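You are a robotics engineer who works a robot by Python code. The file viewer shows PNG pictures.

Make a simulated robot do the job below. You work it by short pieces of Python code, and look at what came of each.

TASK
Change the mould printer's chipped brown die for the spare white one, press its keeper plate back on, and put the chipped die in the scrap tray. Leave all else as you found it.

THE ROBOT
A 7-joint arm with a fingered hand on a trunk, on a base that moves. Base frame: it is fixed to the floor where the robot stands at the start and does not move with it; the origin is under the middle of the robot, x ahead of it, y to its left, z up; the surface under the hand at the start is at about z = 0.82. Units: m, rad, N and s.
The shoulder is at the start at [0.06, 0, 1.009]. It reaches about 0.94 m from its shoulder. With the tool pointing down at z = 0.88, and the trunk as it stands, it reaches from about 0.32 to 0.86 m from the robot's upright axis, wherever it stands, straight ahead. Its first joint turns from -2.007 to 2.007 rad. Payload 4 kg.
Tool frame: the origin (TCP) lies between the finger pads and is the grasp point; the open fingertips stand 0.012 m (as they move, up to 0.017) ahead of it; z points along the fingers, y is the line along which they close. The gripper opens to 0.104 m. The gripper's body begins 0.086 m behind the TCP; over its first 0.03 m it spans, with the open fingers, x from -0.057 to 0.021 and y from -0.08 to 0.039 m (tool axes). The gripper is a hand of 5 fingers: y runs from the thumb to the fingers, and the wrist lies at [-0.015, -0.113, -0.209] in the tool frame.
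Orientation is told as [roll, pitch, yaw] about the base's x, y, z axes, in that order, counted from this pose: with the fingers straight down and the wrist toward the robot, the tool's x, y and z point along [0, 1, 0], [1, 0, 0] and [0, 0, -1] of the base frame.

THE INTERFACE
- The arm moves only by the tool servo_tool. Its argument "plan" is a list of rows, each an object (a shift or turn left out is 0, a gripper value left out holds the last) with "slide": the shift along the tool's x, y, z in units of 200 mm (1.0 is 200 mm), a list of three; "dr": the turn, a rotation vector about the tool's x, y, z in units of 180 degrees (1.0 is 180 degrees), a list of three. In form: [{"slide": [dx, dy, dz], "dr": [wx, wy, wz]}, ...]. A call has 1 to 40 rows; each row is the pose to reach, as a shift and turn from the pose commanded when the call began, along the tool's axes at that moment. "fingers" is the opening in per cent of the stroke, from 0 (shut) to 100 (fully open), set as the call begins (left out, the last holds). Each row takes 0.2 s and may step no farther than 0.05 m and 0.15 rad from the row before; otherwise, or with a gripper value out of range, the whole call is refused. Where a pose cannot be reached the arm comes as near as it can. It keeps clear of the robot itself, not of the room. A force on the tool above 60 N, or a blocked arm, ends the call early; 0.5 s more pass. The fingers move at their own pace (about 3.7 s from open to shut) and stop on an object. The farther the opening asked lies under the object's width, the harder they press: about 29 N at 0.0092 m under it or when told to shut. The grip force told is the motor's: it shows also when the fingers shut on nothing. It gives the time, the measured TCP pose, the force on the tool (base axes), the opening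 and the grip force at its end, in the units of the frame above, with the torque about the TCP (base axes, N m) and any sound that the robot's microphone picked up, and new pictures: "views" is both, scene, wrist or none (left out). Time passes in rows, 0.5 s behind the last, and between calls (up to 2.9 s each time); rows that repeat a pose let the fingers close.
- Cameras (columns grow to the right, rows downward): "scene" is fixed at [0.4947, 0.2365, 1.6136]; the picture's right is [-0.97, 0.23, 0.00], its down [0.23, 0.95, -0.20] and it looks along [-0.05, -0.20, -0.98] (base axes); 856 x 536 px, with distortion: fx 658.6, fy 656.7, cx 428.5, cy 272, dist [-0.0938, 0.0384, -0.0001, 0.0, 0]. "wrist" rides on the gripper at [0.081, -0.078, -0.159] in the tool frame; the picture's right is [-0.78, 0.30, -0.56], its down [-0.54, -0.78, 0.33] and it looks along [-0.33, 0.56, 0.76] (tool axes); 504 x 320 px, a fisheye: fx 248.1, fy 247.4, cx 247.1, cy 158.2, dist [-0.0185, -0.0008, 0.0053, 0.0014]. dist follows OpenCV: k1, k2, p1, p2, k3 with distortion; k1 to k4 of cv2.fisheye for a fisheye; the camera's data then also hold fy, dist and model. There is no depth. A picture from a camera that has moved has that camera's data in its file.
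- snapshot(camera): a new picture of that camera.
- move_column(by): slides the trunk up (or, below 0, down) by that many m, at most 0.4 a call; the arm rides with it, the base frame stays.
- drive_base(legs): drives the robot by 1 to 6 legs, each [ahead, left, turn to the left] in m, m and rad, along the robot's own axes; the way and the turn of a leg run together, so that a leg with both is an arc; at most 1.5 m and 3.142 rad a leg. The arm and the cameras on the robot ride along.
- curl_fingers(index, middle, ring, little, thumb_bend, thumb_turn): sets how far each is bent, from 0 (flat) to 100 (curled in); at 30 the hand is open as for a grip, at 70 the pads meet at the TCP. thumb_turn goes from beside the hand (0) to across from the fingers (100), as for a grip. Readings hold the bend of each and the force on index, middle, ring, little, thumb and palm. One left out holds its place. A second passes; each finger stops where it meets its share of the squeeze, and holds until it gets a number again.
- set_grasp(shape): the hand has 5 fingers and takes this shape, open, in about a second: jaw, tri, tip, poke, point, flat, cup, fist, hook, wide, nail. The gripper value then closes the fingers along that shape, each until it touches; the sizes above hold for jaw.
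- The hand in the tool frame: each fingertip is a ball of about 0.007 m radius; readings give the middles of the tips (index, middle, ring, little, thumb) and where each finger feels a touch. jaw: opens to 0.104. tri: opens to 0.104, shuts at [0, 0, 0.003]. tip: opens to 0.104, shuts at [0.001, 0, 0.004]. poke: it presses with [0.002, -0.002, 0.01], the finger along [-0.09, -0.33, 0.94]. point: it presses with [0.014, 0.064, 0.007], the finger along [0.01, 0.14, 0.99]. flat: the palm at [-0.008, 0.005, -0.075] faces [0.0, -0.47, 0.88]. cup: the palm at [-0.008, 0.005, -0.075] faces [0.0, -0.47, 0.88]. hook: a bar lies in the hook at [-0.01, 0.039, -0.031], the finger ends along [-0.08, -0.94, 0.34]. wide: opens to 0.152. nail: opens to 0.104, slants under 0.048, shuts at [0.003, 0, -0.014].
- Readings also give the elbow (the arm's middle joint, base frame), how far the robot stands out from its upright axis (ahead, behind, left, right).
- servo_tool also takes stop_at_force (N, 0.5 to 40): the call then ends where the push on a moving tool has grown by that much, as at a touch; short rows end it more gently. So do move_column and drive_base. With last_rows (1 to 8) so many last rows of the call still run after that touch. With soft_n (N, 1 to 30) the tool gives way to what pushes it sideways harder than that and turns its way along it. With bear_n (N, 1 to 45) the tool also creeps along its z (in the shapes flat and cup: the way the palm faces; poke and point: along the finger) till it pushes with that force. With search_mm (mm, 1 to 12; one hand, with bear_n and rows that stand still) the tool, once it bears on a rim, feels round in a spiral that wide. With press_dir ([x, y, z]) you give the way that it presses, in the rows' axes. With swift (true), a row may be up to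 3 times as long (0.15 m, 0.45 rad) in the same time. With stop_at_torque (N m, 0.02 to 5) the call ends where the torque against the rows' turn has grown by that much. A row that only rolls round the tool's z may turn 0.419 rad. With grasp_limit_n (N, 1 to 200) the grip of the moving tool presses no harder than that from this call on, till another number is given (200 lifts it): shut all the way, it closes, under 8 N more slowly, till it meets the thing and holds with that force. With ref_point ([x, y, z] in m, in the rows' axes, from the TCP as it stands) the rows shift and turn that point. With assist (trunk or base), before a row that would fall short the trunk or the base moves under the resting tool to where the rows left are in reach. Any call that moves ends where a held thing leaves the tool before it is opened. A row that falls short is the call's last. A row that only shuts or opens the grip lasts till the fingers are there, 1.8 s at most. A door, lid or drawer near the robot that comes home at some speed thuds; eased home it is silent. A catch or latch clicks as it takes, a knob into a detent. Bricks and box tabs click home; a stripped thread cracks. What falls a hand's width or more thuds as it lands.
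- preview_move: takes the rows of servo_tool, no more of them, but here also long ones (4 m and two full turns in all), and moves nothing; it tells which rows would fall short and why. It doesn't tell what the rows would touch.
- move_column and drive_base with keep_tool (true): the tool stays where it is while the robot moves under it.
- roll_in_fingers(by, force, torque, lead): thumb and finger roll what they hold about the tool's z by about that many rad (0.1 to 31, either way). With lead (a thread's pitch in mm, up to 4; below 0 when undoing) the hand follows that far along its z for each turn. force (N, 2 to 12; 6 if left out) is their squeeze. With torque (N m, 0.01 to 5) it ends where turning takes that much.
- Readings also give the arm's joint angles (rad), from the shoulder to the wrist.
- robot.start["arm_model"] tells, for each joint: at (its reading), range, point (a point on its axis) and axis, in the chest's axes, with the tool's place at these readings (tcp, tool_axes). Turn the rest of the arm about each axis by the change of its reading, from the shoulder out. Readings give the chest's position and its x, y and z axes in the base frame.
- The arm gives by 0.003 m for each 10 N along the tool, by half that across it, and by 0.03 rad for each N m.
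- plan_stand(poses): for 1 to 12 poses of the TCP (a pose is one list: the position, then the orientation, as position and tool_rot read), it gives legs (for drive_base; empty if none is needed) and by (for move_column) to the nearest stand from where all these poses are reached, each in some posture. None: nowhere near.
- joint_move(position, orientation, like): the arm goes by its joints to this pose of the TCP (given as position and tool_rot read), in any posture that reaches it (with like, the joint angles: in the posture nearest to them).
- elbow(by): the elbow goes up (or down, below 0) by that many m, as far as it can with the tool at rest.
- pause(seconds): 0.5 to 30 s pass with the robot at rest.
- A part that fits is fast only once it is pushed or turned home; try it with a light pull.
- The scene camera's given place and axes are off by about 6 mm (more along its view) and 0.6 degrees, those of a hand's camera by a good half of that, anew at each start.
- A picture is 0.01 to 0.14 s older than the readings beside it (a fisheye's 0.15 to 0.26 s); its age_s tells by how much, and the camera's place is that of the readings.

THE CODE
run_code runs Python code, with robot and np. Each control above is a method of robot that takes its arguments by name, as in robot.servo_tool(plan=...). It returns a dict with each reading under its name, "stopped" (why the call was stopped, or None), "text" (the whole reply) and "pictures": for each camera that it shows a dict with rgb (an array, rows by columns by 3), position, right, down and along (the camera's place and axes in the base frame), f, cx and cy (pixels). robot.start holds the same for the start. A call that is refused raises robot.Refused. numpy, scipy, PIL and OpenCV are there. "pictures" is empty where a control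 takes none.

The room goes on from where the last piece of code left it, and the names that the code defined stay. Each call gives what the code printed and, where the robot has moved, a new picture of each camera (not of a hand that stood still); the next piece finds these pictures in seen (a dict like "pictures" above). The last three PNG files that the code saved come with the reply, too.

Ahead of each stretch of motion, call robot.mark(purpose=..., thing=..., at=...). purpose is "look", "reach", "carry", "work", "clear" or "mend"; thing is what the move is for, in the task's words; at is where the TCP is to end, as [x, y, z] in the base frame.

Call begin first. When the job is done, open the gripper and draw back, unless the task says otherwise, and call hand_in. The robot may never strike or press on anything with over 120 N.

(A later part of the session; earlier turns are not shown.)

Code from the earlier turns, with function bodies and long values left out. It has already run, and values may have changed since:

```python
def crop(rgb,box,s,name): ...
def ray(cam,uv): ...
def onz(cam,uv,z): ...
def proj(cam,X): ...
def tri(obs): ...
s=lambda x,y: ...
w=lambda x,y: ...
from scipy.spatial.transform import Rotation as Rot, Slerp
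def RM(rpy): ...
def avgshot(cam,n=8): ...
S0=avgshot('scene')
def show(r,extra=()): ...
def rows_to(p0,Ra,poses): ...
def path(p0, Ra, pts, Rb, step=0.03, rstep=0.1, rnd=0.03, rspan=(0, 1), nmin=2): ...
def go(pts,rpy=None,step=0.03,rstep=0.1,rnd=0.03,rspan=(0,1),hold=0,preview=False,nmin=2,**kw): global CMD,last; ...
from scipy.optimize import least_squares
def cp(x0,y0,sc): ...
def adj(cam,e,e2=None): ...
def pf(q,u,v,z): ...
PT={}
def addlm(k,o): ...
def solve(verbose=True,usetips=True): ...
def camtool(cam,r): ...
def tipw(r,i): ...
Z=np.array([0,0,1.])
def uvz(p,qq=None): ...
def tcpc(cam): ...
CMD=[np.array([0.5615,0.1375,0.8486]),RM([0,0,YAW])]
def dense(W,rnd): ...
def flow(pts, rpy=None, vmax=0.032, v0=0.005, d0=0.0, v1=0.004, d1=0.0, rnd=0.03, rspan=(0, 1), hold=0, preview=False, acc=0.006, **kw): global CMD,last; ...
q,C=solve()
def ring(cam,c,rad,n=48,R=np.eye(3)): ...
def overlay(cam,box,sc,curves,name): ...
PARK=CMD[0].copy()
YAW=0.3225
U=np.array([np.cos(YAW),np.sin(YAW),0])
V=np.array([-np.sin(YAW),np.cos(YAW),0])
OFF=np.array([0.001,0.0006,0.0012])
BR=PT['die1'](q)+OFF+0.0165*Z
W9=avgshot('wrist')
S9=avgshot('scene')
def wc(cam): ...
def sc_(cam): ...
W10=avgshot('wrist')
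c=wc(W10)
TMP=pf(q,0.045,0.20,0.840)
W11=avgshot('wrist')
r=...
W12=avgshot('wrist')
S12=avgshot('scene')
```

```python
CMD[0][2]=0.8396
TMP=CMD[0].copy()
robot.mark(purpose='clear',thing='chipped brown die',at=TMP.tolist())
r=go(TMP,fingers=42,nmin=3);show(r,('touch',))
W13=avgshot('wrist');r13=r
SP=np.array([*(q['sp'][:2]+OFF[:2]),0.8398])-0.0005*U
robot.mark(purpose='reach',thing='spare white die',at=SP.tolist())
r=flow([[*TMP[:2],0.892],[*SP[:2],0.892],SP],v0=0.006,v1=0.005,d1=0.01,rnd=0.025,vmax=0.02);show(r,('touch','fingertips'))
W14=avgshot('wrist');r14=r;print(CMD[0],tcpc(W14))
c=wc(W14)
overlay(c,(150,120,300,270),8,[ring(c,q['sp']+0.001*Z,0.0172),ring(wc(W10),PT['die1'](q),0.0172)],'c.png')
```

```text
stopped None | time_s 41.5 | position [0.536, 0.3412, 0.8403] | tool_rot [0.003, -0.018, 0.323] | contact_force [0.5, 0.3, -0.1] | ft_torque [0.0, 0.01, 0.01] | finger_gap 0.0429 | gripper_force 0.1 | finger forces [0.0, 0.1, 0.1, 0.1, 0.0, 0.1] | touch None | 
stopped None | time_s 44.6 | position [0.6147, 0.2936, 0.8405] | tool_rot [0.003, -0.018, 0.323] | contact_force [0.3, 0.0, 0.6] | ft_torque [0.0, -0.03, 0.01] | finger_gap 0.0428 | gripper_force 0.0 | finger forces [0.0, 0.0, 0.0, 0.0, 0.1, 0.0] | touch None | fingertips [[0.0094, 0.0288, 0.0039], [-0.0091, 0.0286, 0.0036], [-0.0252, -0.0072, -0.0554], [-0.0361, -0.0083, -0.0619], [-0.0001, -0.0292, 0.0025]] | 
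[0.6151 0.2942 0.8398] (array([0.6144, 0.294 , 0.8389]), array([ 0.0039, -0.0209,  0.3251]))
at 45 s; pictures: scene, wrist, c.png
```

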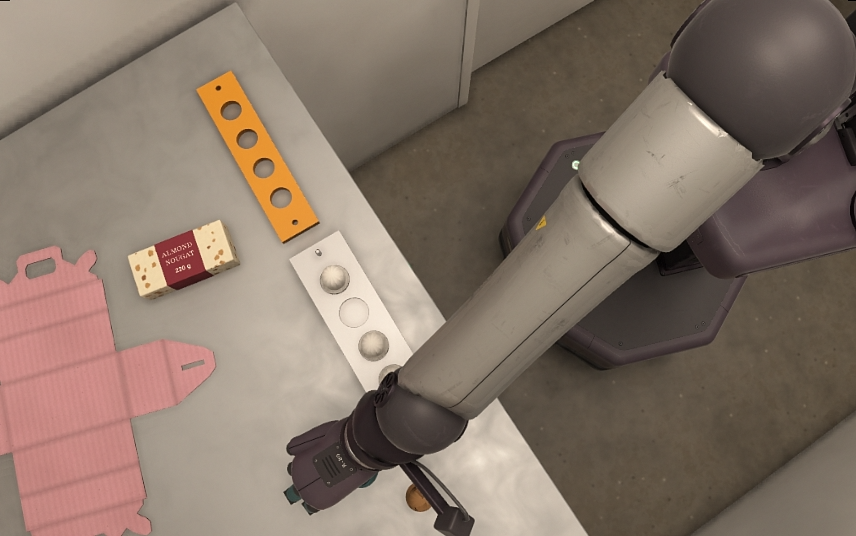

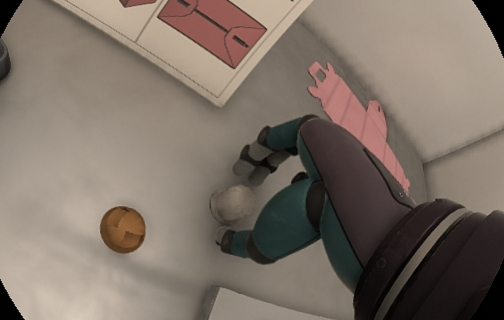

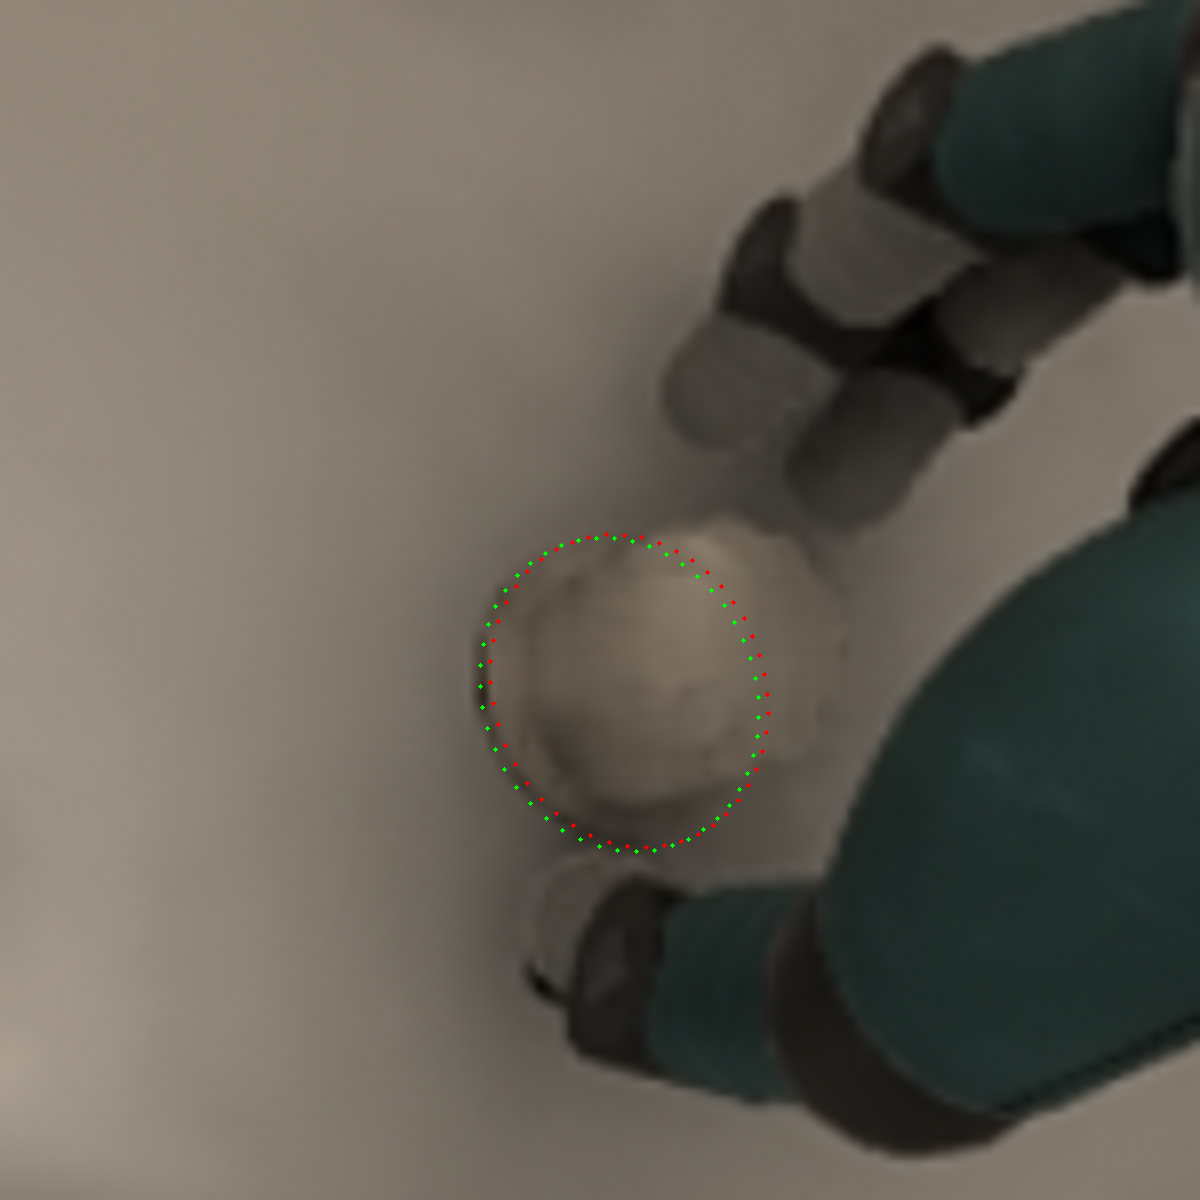

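```python
r=go(SP,fingers=0,grasp_limit_n=10,nmin=5);show(r,('touch','fingertips'))
W15=avgshot('wrist');r15=r
assert r['finger forces'][4]>5
robot.mark(purpose='carry',thing='spare white die',at=BR.tolist())
r=flow([[*SP[:2],0.915],[*BR[:2],0.915],BR+0.007*Z],v0=0.005,v1=0.004,d1=0.008,rnd=0.025,vmax=0.028);show(r,('touch','fingertips'))
W16=avgshot('wrist');S16=avgshot('scene');r16=r;print(CMD[0],tcpc(W16))
def enh(cam,g=1.6): 
    c=dict(cam);c['rgb']=np.clip(cam['rgb']*g,0,255);return c
overlay(enh(W15),(190,160,280,250),12,[ring(wc(W10),PT['die1'](q),0.0172)],'b.png')
overlay(enh(W16),(190,160,280,250),12,[ring(wc(W10),PT['die1'](q),0.0172),ring(wc(W16),PT['die1'](q),0.0178)],'c.png')
crop(S16['rgb'],(310,270,410,370),10,'a.png')
```

```text
stopped None | time_s 46.7 | position [0.6146, 0.2937, 0.8404] | tool_rot [0.003, -0.018, 0.323] | contact_force [0.5, 0.7, -0.1] | ft_torque [0.01, 0.03, -0.02] | finger_gap 0.0151 | gripper_force 8.7 | finger forces [6.4, 4.6, 0.0, 0.0, 10.0, 0.0] | touch [[0.0059, 0.011, 0.0045], [-0.0057, 0.0112, 0.0039], None, None, [0.0, -0.0131, 0.0032]] | fingertips [[0.0093, 0.0151, 0.0044], [-0.0079, 0.0161, 0.004], [-0.0254, -0.007, -0.0637], [-0.0364, -0.0078, -0.0692], [-0.0022, -0.019, 0.0037]] | 
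stopped None | time_s 50.4 | position [0.5645, 0.116, 0.8616] | tool_rot [0.003, -0.018, 0.323] | contact_force [0.0, -0.2, 0.1] | ft_torque [0.02, 0.0, 0.03] | finger_gap 0.0147 | gripper_force 9.9 | finger forces [6.1, 4.3, 0.0, 0.1, 10.2, 0.0] | touch [[0.0057, 0.0104, 0.0053], [-0.0066, 0.0105, 0.0042], None, None, [-0.0006, -0.0127, 0.0037]] | fingertips [[0.0093, 0.0151, 0.0044], [-0.0093, 0.0159, 0.004], [-0.0249, -0.0044, -0.0661], [-0.0376, -0.0064, -0.0699], [-0.0007, -0.0178, 0.003]] | 
[0.5657 0.1167 0.8621] (array([0.5632, 0.115 , 0.8616]), array([ 0.0043, -0.0199,  0.3244]))
at 50 s; pictures: scene, wrist, b.png, c.png, a.png
```

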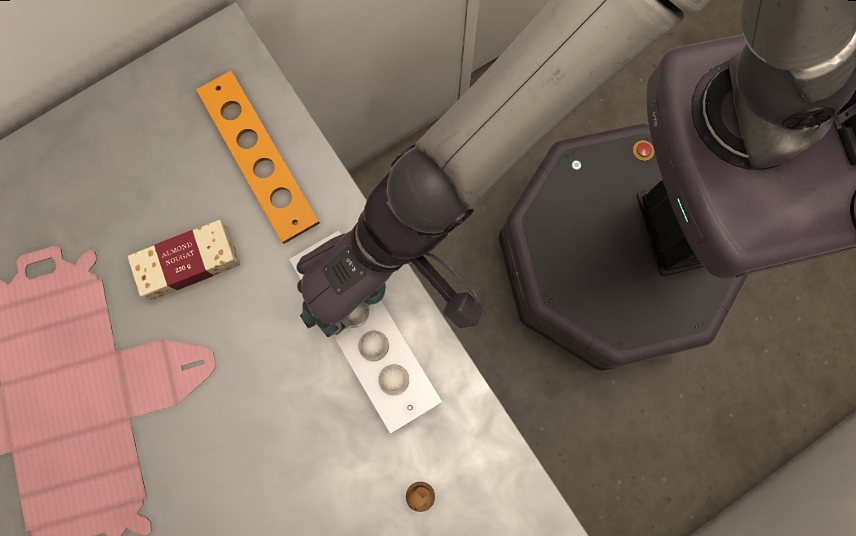

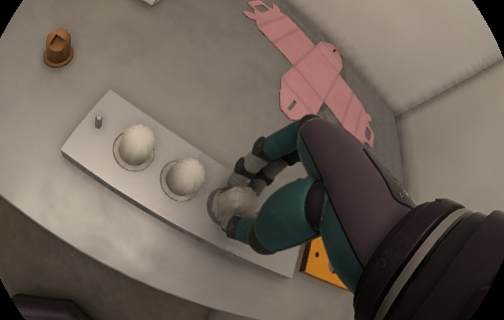

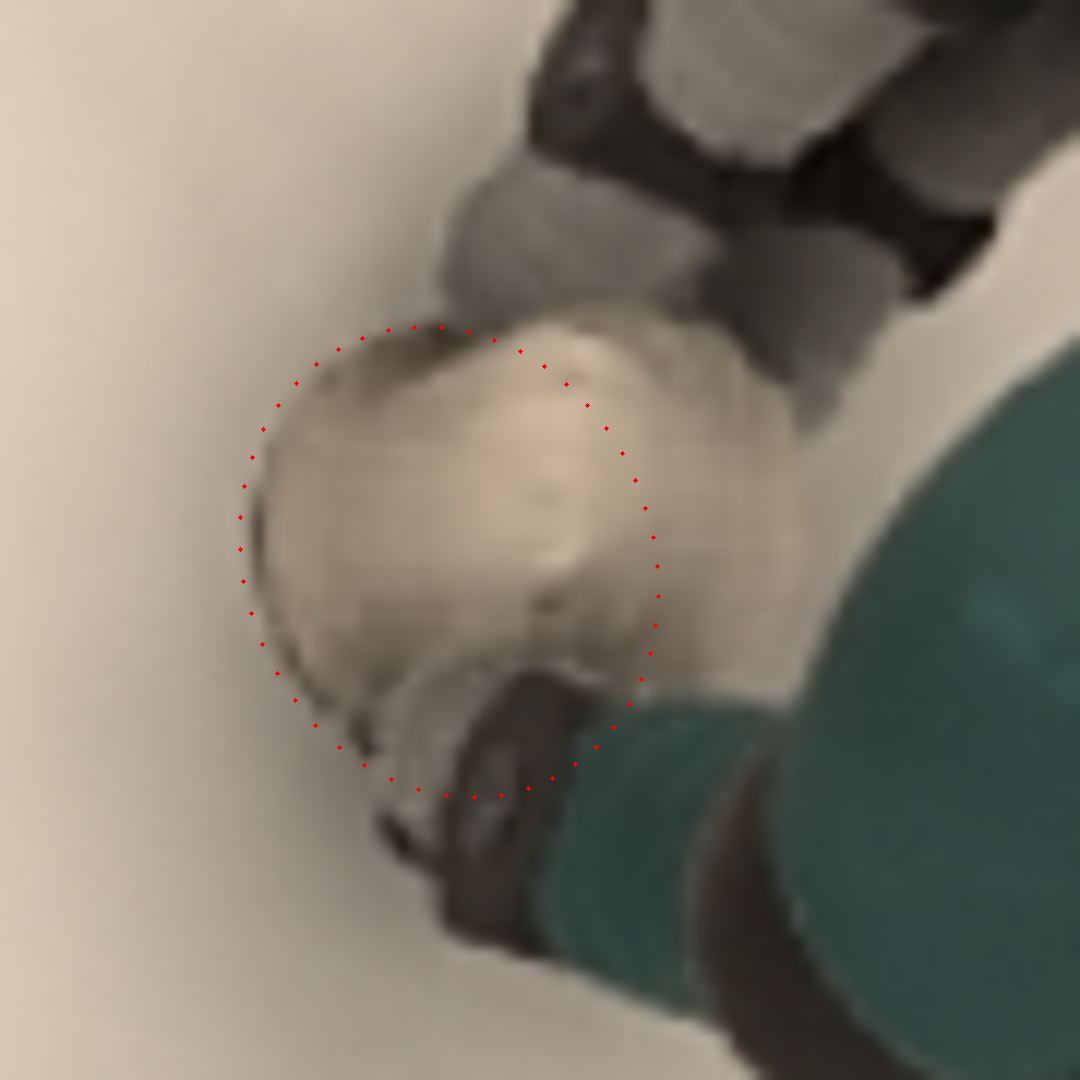

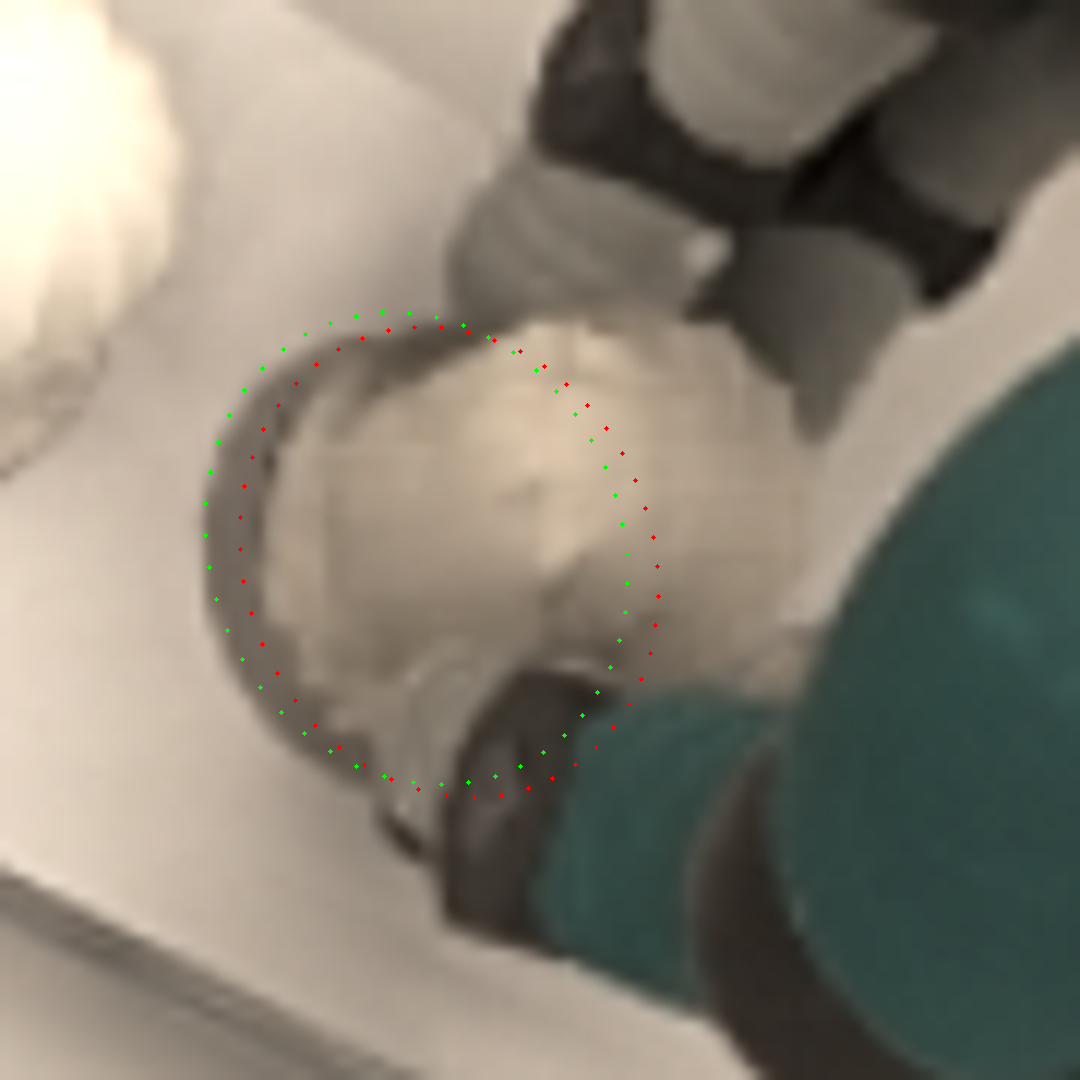

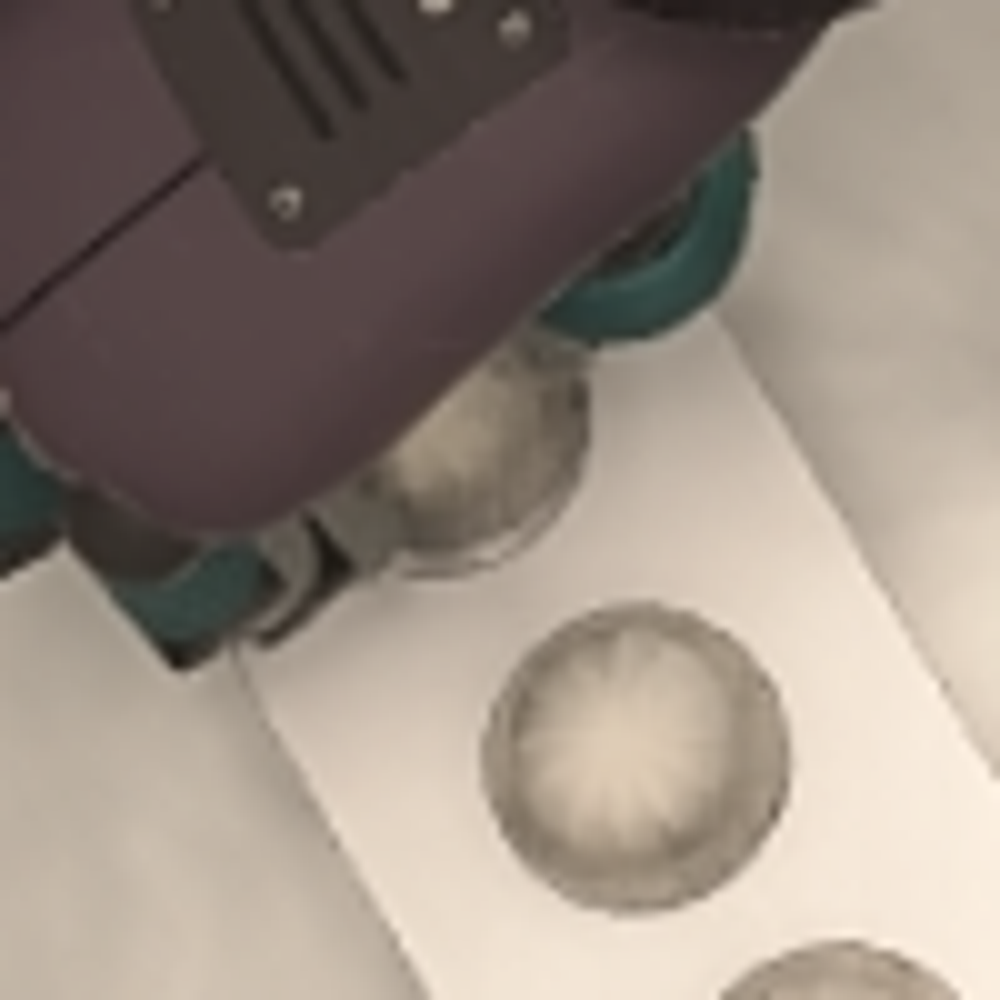

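```python
def fitc(cam,uvs,z,rad):
    X=np.array([onz(cam,u,z) for u in uvs])[:,:2]
    c0=PT['die1'](q)[:2]
    so=least_squares(lambda c:np.linalg.norm(X-c,axis=1)-rad,c0)
    return uvz(np.r_[so.x,z]),so.fun
a=cp(190,160,12);zb=q['zb'][0]
c=wc(W16)
print(fitc(c,[a(*p) for p in [(201,560),(218,445),(272,372),(370,330),(225,675),(290,752),(360,792)]],zb,0.0178))
print(fitc(c,[a(*p) for p in [(265,560),(275,470),(300,400),(345,362),(275,640),(310,710)]],zb+0.0065,0.0170))
a=cp(310,270,10);c=sc_(S16)
print(fitc(c,[a(*p) for p in [(410,572),(460,578),(520,555),(565,500),(590,430)]],zb,0.0178))
print(fitc(c,[a(*p) for p in [(410,547),(460,548),(520,522),(565,472),(585,410),(575,360)]],zb+0.0065,0.0170))
overlay(enh(S16,1.4),(330,290,380,340),20,[ring(c,PT['die1'](q),0.0178),ring(c,PT['die1'](q)+0.0065*Z,0.017)],'a.png')
overlay(S0,(320,447,370,497),20,[ring(c,q['sp'],0.017)],'b.png')
```

```text
(array([-0.0018, -0.023 ,  0.8374]), array([-0.0003, -0.0001,  0.    ,  0.0002,  0.0003,  0.0001, -0.    ]))
(array([-0.0024, -0.0242,  0.8439]), array([-0.0005, -0.0004,  0.0004,  0.0002,  0.0001,  0.0004]))
(array([ 0.0003, -0.0229,  0.8374]), array([-0.0004,  0.0003,  0.0003, -0.0004,  0.0001]))
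(array([-0.0012, -0.024 ,  0.8439]), array([-0.    ,  0.0001, -0.0001, -0.    ,  0.0002, -0.0002]))
at 50 s; pictures: a.png, b.png
```

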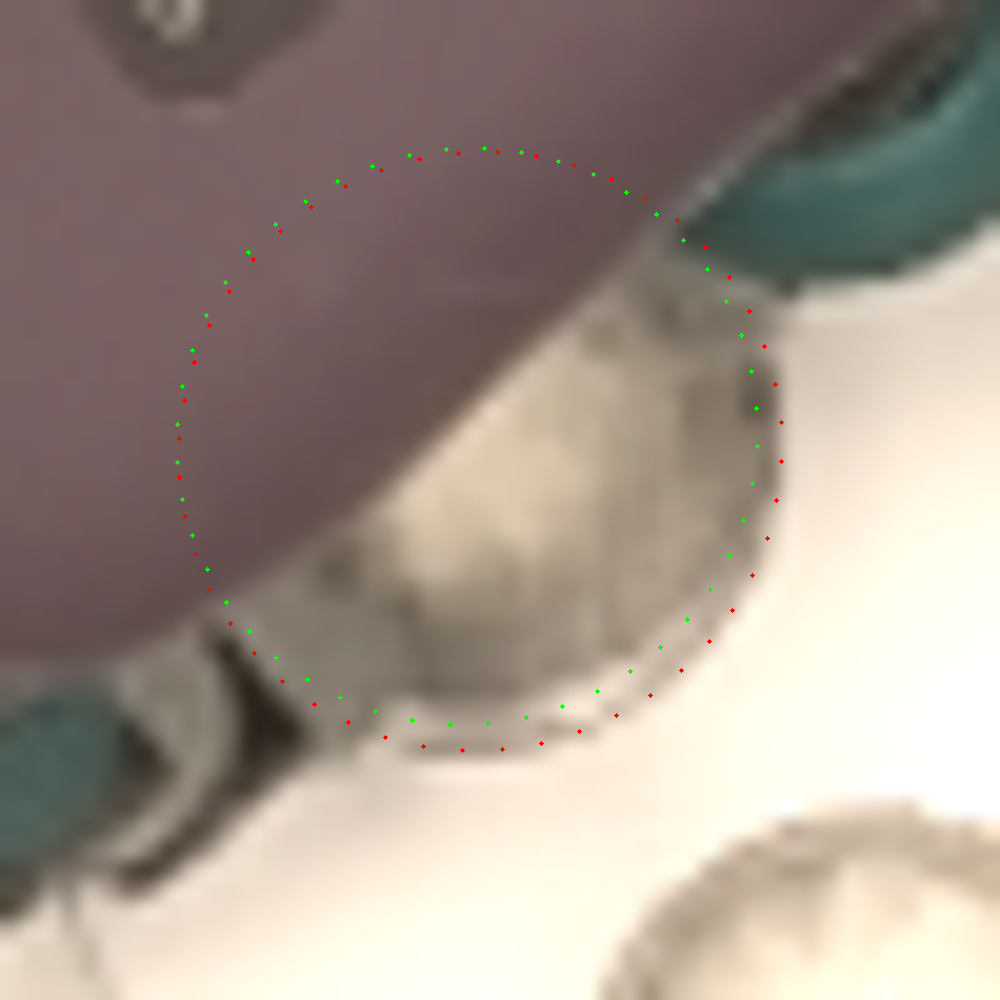

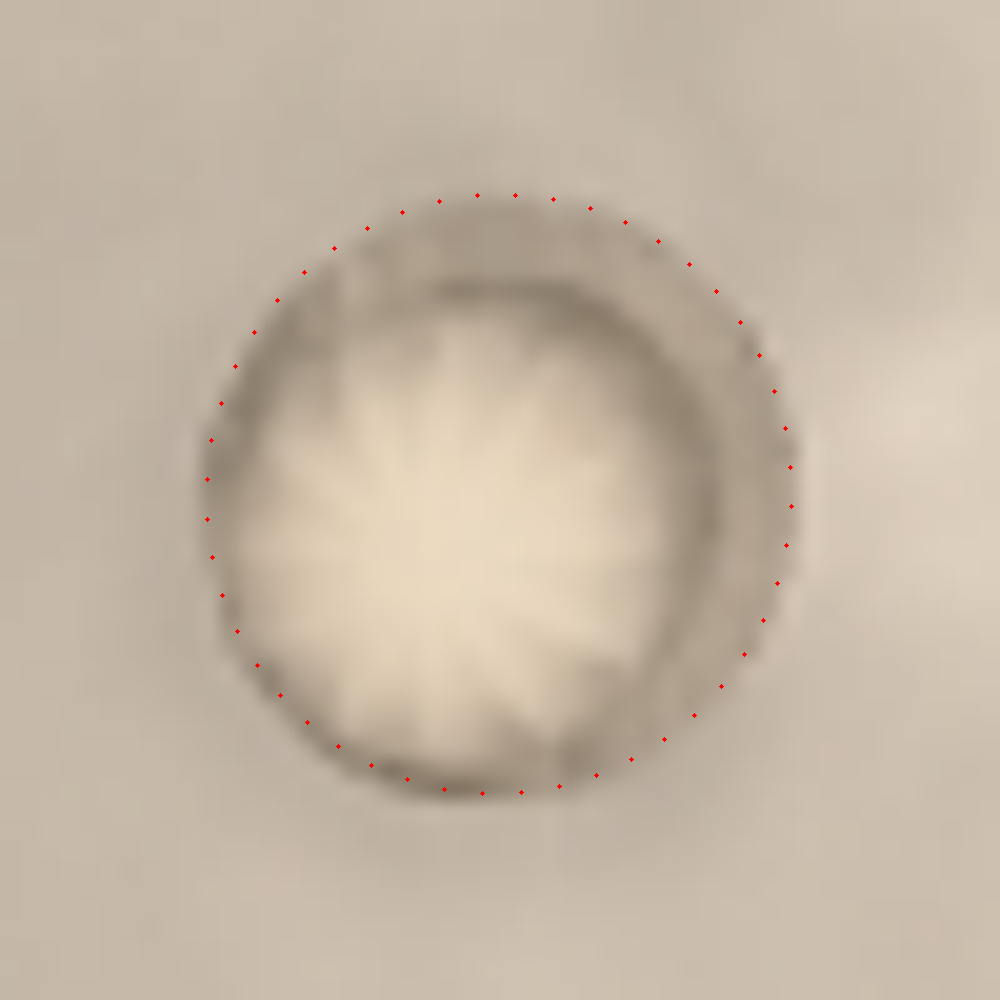

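```python
IN=BR+0.0009*U+0.0012*V
robot.mark(purpose='carry',thing='spare white die',at=IN.tolist())
r=flow([IN+0.0055*Z,IN-0.003*Z],vmax=0.0015,v0=0.0015,v1=0.0015,rnd=0.001,stop_at_force=3);print(r['text'])
W17=avgshot('wrist');S17=avgshot('scene');r17=r;print(CMD[0],tcpc(W17))
overlay(enh(W17),(150,140,280,250),10,[],'c.png')
overlay(enh(S17,1.3),(330,290,400,370),14,[],'a.png')
```

```text
time_s: 52.4
position: [0.5651, 0.1167, 0.8569]
tool_rot: [0.003, -0.018, 0.323]
contact_force: [-0.1, 0.6, 0.2]
ft_torque: [0.0, 0.0, 0.01]
finger_gap: 0.0145
gripper_force: 10.3
shape: tri
bend: [64.0, 64.0, 100.0, 100.0, 64.0, 100.0]
finger forces: [6.6, 4.2, 0.1, 0.0, 10.3, 0.0]
fingertips: [[0.0094, 0.014, 0.0047], [-0.0091, 0.0157, 0.0046], [-0.0249, -0.0044, -0.0661], [-0.0376, -0.0064, -0.0699], [-0.0011, -0.0192, 0.0033]]
touch: [[0.0061, 0.01, 0.0057], [-0.0062, 0.011, 0.0033], -, -, [-0.0004, -0.014, 0.0036]]
joint angles: [0.126, 0.504, 0.349, 1.902, -0.379, 0.108, 0.166]
elbow: [0.2273, -0.0215, 1.3157]
joints allow a turn about the tool's z of: [3.491, -3.316]
trunk travel left (down, up): [-0.589, 0.401]
robot x, y, heading: [0.0014, 0.0012, -0.001]
stands out: [0.622, 0.276, 0.276, 0.276]
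chest position: [0.0008, 0.0015, 1.009]
chest axes: [[1.0, 0.0, -0.0014], [0.0, 1.0, -0.0008], [0.0014, 0.0008, 1.0]]
stopped in row 7: the force on the tool changed by as much as was asked; the commanded pose now lies on the row's line, as far along as the tool got
[0.5662 0.1181 0.8569] (array([0.5657, 0.1164, 0.857 ]), array([ 0.0049, -0.0191,  0.3253]))
at 52 s; pictures: scene, wrist, c.png, a.png
```

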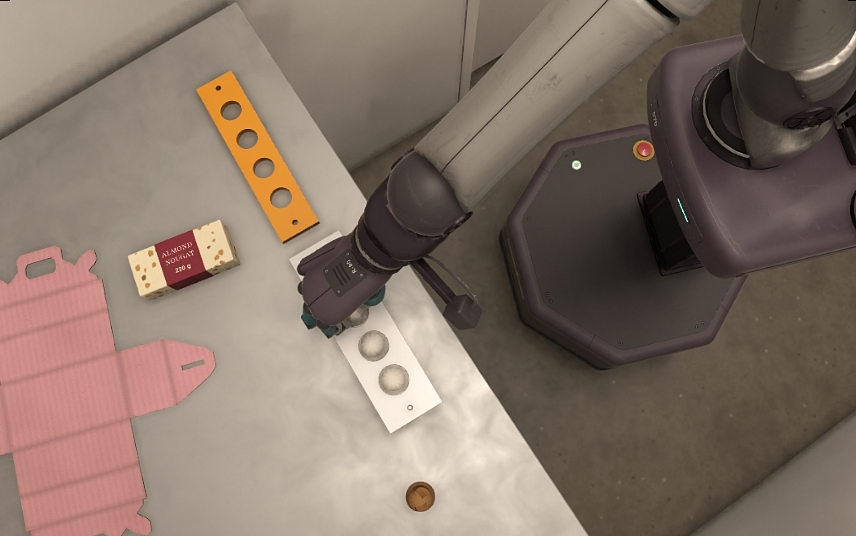

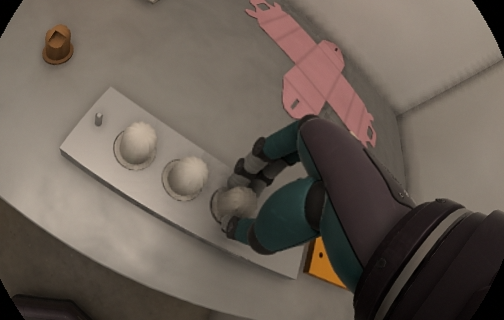

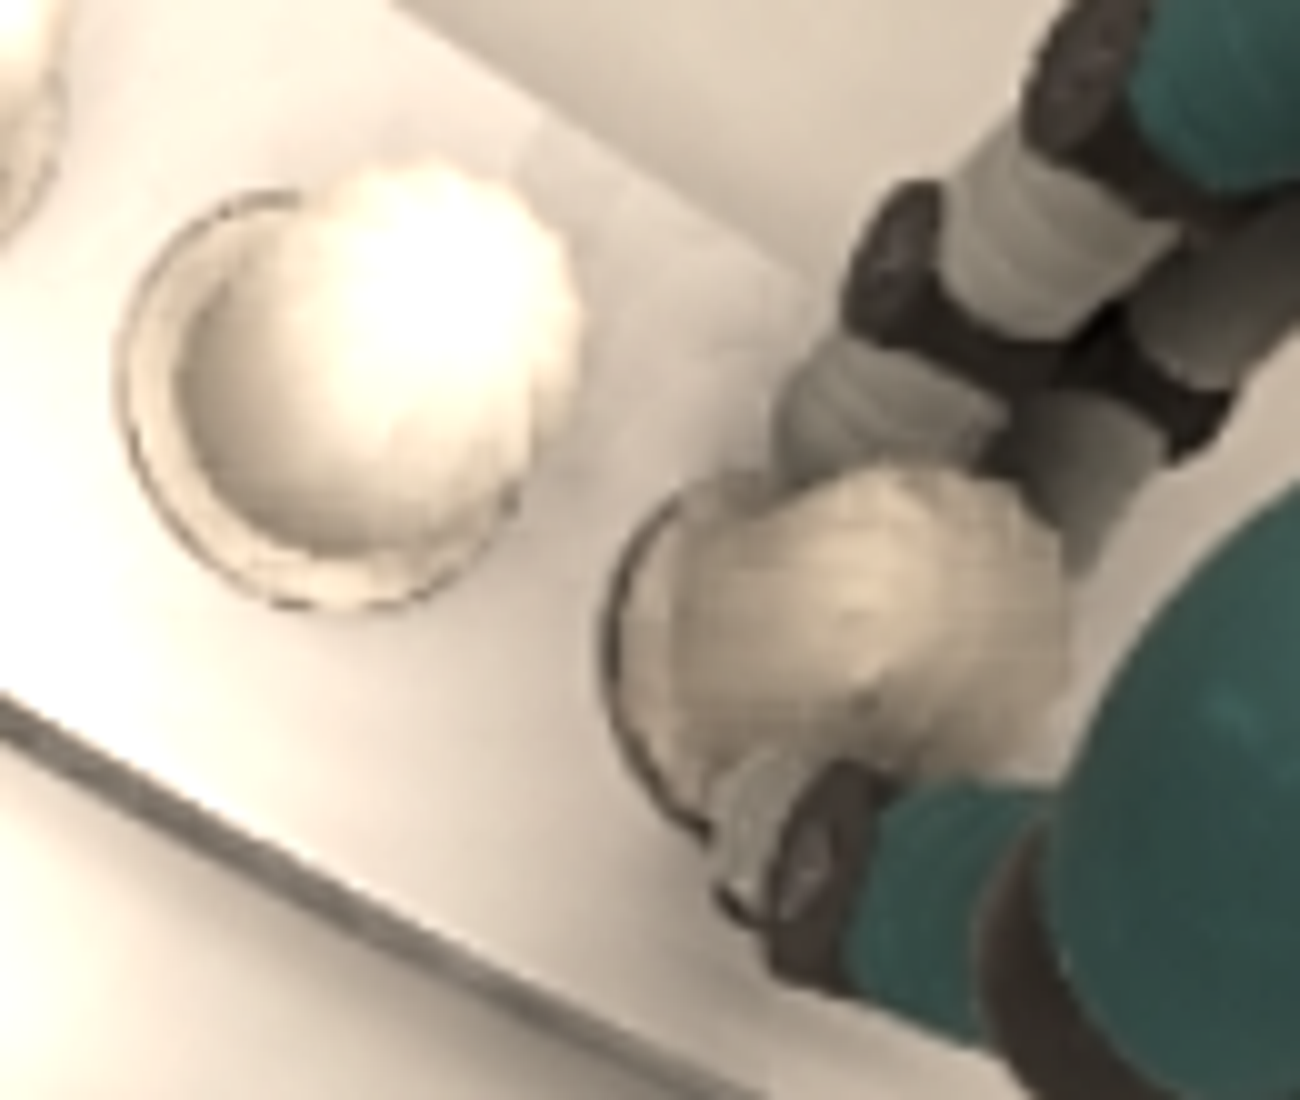

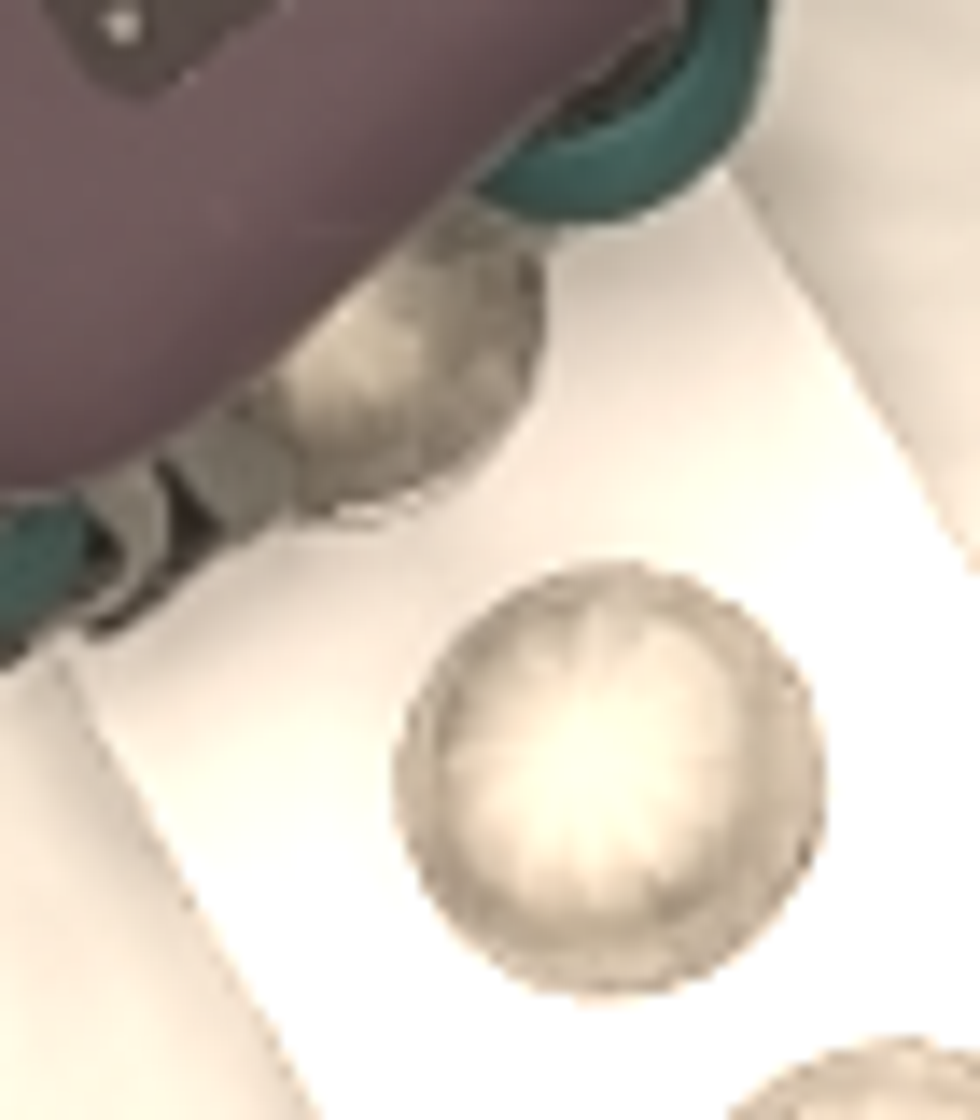

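```python
from scipy.ndimage import map_coordinates,gaussian_filter
def gray(c): return gaussian_filter(np.asarray(c['rgb'],float).mean(2),0.7)
def track(A,B,uv,uv2=None,h=7):
    ga,gb=gray(A),gray(B)
    yy,xx=np.mgrid[-h:h+1,-h:h+1];wt=np.exp(-(xx**2+yy**2)/(h*h)).ravel()
    pa=map_coordinates(ga,[yy+uv[1],xx+uv[0]],order=3).ravel()
    def f(x): return (map_coordinates(gb,[yy+x[1],xx+x[0]],order=1).ravel()*x[2]+x[3]-pa)*wt
    u2=uv if uv2 is None else uv2
    so=least_squares(f,[u2[0],u2[1],1,0],diff_step=1e-4);return so.x[:2],so.fun.std()
def relpose(A,B,keys):
    ca=wc(A);cb=wc(B);X=[];Uv=[]
    for k in keys:
        x=PT[k](q) if isinstance(k,str) else k
        u,e=track(A,B,proj(ca,x),proj(cb,x));X.append(x);Uv.append(u)
    X=np.array(X);Uv=np.array(Uv);t0=tcpc(A)[0]
    def f(x): return np.r_[(proj(ca,(X-t0-x[:3])@Rot.from_rotvec(x[3:]).as_matrix()+t0)-Uv).ravel()]
    so=least_squares(f,np.zeros(6),x_scale=0.001,loss='soft_l1',f_scale=0.2)
    M=np.stack([U,V,Z]);print('shift uvz mm',(M@so.x[:3]*1000).round(2),'turn',M@so.x[3:],'rms',so.fun.std().round(2))
    return so.x
KEY=['bLn','bLf','dL','bRn','k1','k2','k3','k4','k5','k7',PT['die2'](q)-0.0178*U,PT['die3'](q)-0.0178*U]
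relpose(W10,W16,KEY[:-2]);relpose(W10,W17,KEY[:-2])
a=cp(150,140,10);c=wc(W17)
print(fitc(c,[a(*p) for p in [(600,650),(620,555),(670,492),(740,465),(615,745),(660,812),(700,840)]],zb,0.0178))
print(fitc(c,[a(*p) for p in [(622,650),(640,570),(675,515),(635,735),(670,795),(700,818)]],zb+0.0015,0.0172))
c=sc_(S17)
overlay(enh(S17,1.2),(330,290,380,340),20,[ring(c,PT['die1'](q),0.0178),ring(c,PT['die1'](q)+0.0015*Z,0.0172)],'a.png')
overlay(enh(W17),(190,160,280,250),12,[ring(wc(W10),PT['die1'](q),0.0172)],'c.png')
```

```text
shift uvz mm [-0.59  0.39  7.45] turn [ 0.0015 -0.0003  0.0007] rms 0.27
shift uvz mm [0.32 0.78 1.48] turn [ 0.0007 -0.0004 -0.0002] rms 0.08
(array([ 0.0011, -0.0233,  0.8374]), array([-0.0004, -0.0002,  0.0001,  0.0003,  0.0003,  0.0003, -0.    ]))
(array([ 0.001 , -0.0244,  0.8389]), array([-0.0001, -0.0002,  0.0001,  0.0002,  0.0002, -0.0003]))
at 52 s; pictures: a.png, c.png
```

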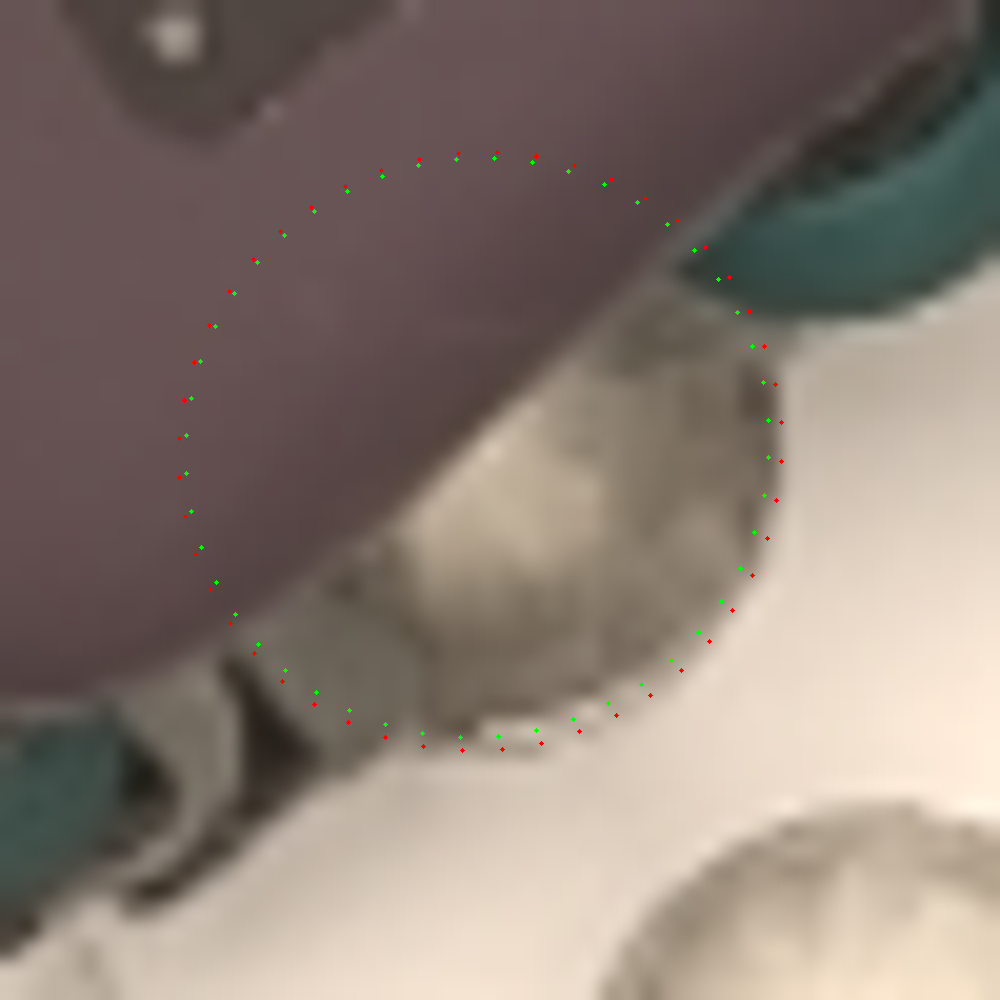

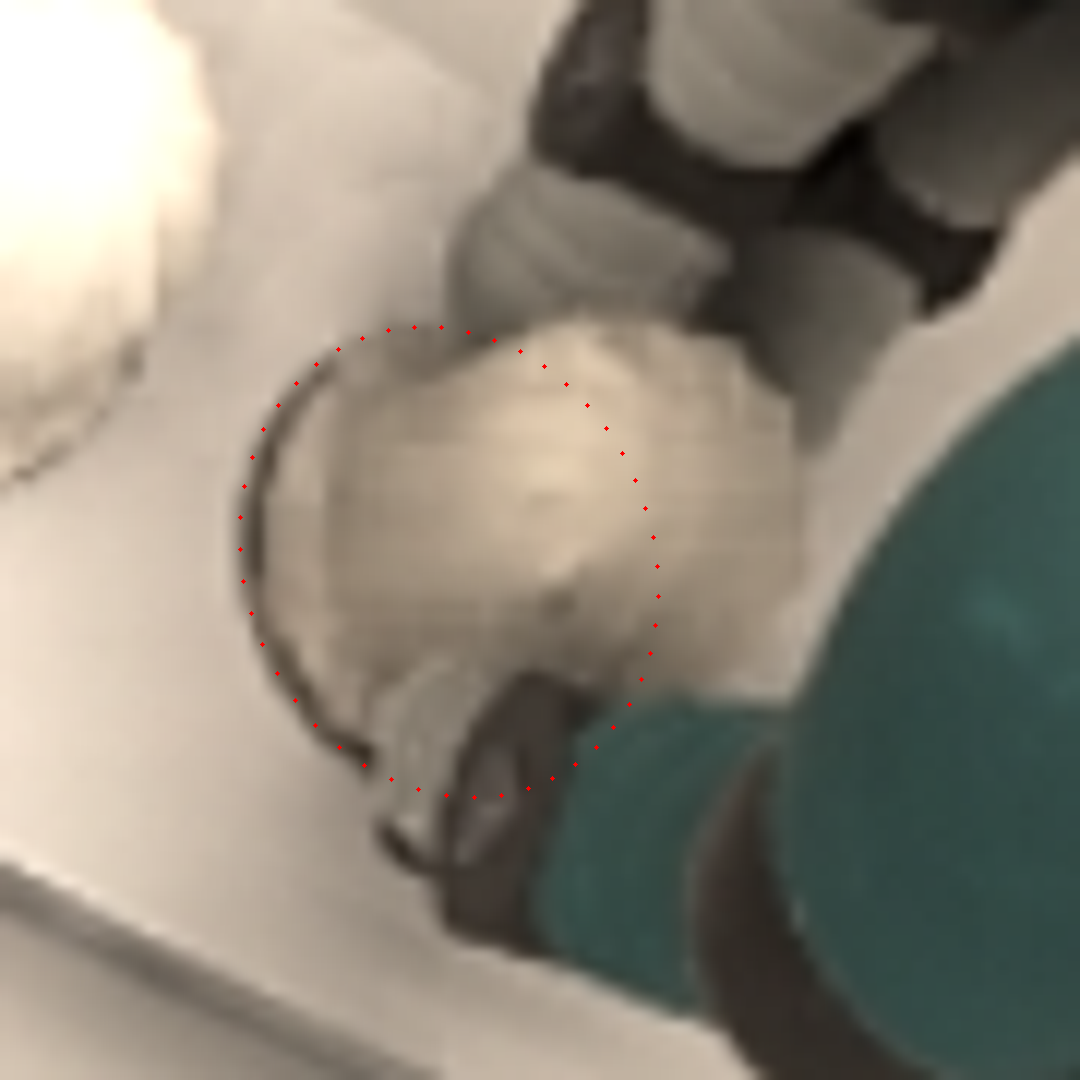

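```python
p=CMD[0]+0.0012*V+0.0004*U
robot.mark(purpose='work',thing='spare white die',at=(p-0.002*Z).tolist())
r=flow([p,p-0.0045*Z],vmax=0.001,v0=0.001,v1=0.001,rnd=0.0003,stop_at_force=4);print(r['text'])
W18=avgshot('wrist');S18=avgshot('scene');r18=r;print(CMD[0],tcpc(W18))
relpose(W10,W18,KEY[:-2])
overlay(enh(W18),(150,140,280,250),10,[],'c.png')
c=sc_(S18)
overlay(enh(S18,1.2),(330,290,380,340),20,[ring(c,PT['die1'](q),0.0178)],'a.png')
```

```text
time_s: 53.9
position: [0.5642, 0.1189, 0.8578]
tool_rot: [0.003, -0.018, 0.323]
contact_force: [-0.6, -1.0, 1.0]
ft_torque: [-0.02, -0.01, 0.01]
finger_gap: 0.014
gripper_force: 10.0
shape: tri
bend: [64.0, 64.0, 100.0, 100.0, 64.0, 100.0]
finger forces: [6.2, 4.5, 0.0, 0.0, 10.8, 0.0]
fingertips: [[0.0094, 0.014, 0.0047], [-0.0091, 0.0157, 0.0046], [-0.0249, -0.0044, -0.0661], [-0.0376, -0.0064, -0.0699], [-0.0011, -0.0192, 0.0033]]
touch: [[0.0057, 0.0101, 0.0041], [-0.0058, 0.0112, 0.0034], -, -, [0.0002, -0.0143, 0.0044]]
joint angles: [0.113, 0.504, 0.34, 1.902, -0.379, 0.108, 0.171]
elbow: [0.2273, -0.0187, 1.318]
joints allow a turn about the tool's z of: [3.491, -3.316]
trunk travel left (down, up): [-0.589, 0.401]
robot x, y, heading: [0.0014, 0.0012, -0.001]
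stands out: [0.622, 0.276, 0.276, 0.276]
chest position: [0.0007, 0.0014, 1.009]
chest axes: [[1.0, 0.0, -0.0013], [0.0, 1.0, -0.0007], [0.0013, 0.0007, 1.0]]
stopped in row 5: the force on the tool changed by as much as was asked; the commanded pose now lies on the row's line, as far along as the tool got
[0.5662 0.1189 0.8569] (array([0.5648, 0.1178, 0.8561]), array([ 0.005 , -0.0183,  0.3257]))
shift uvz mm [0.56 2.34 1.39] turn [-0.0006 -0.0004 -0.0004] rms 0.08
at 54 s; pictures: scene, wrist, c.png, a.png
```

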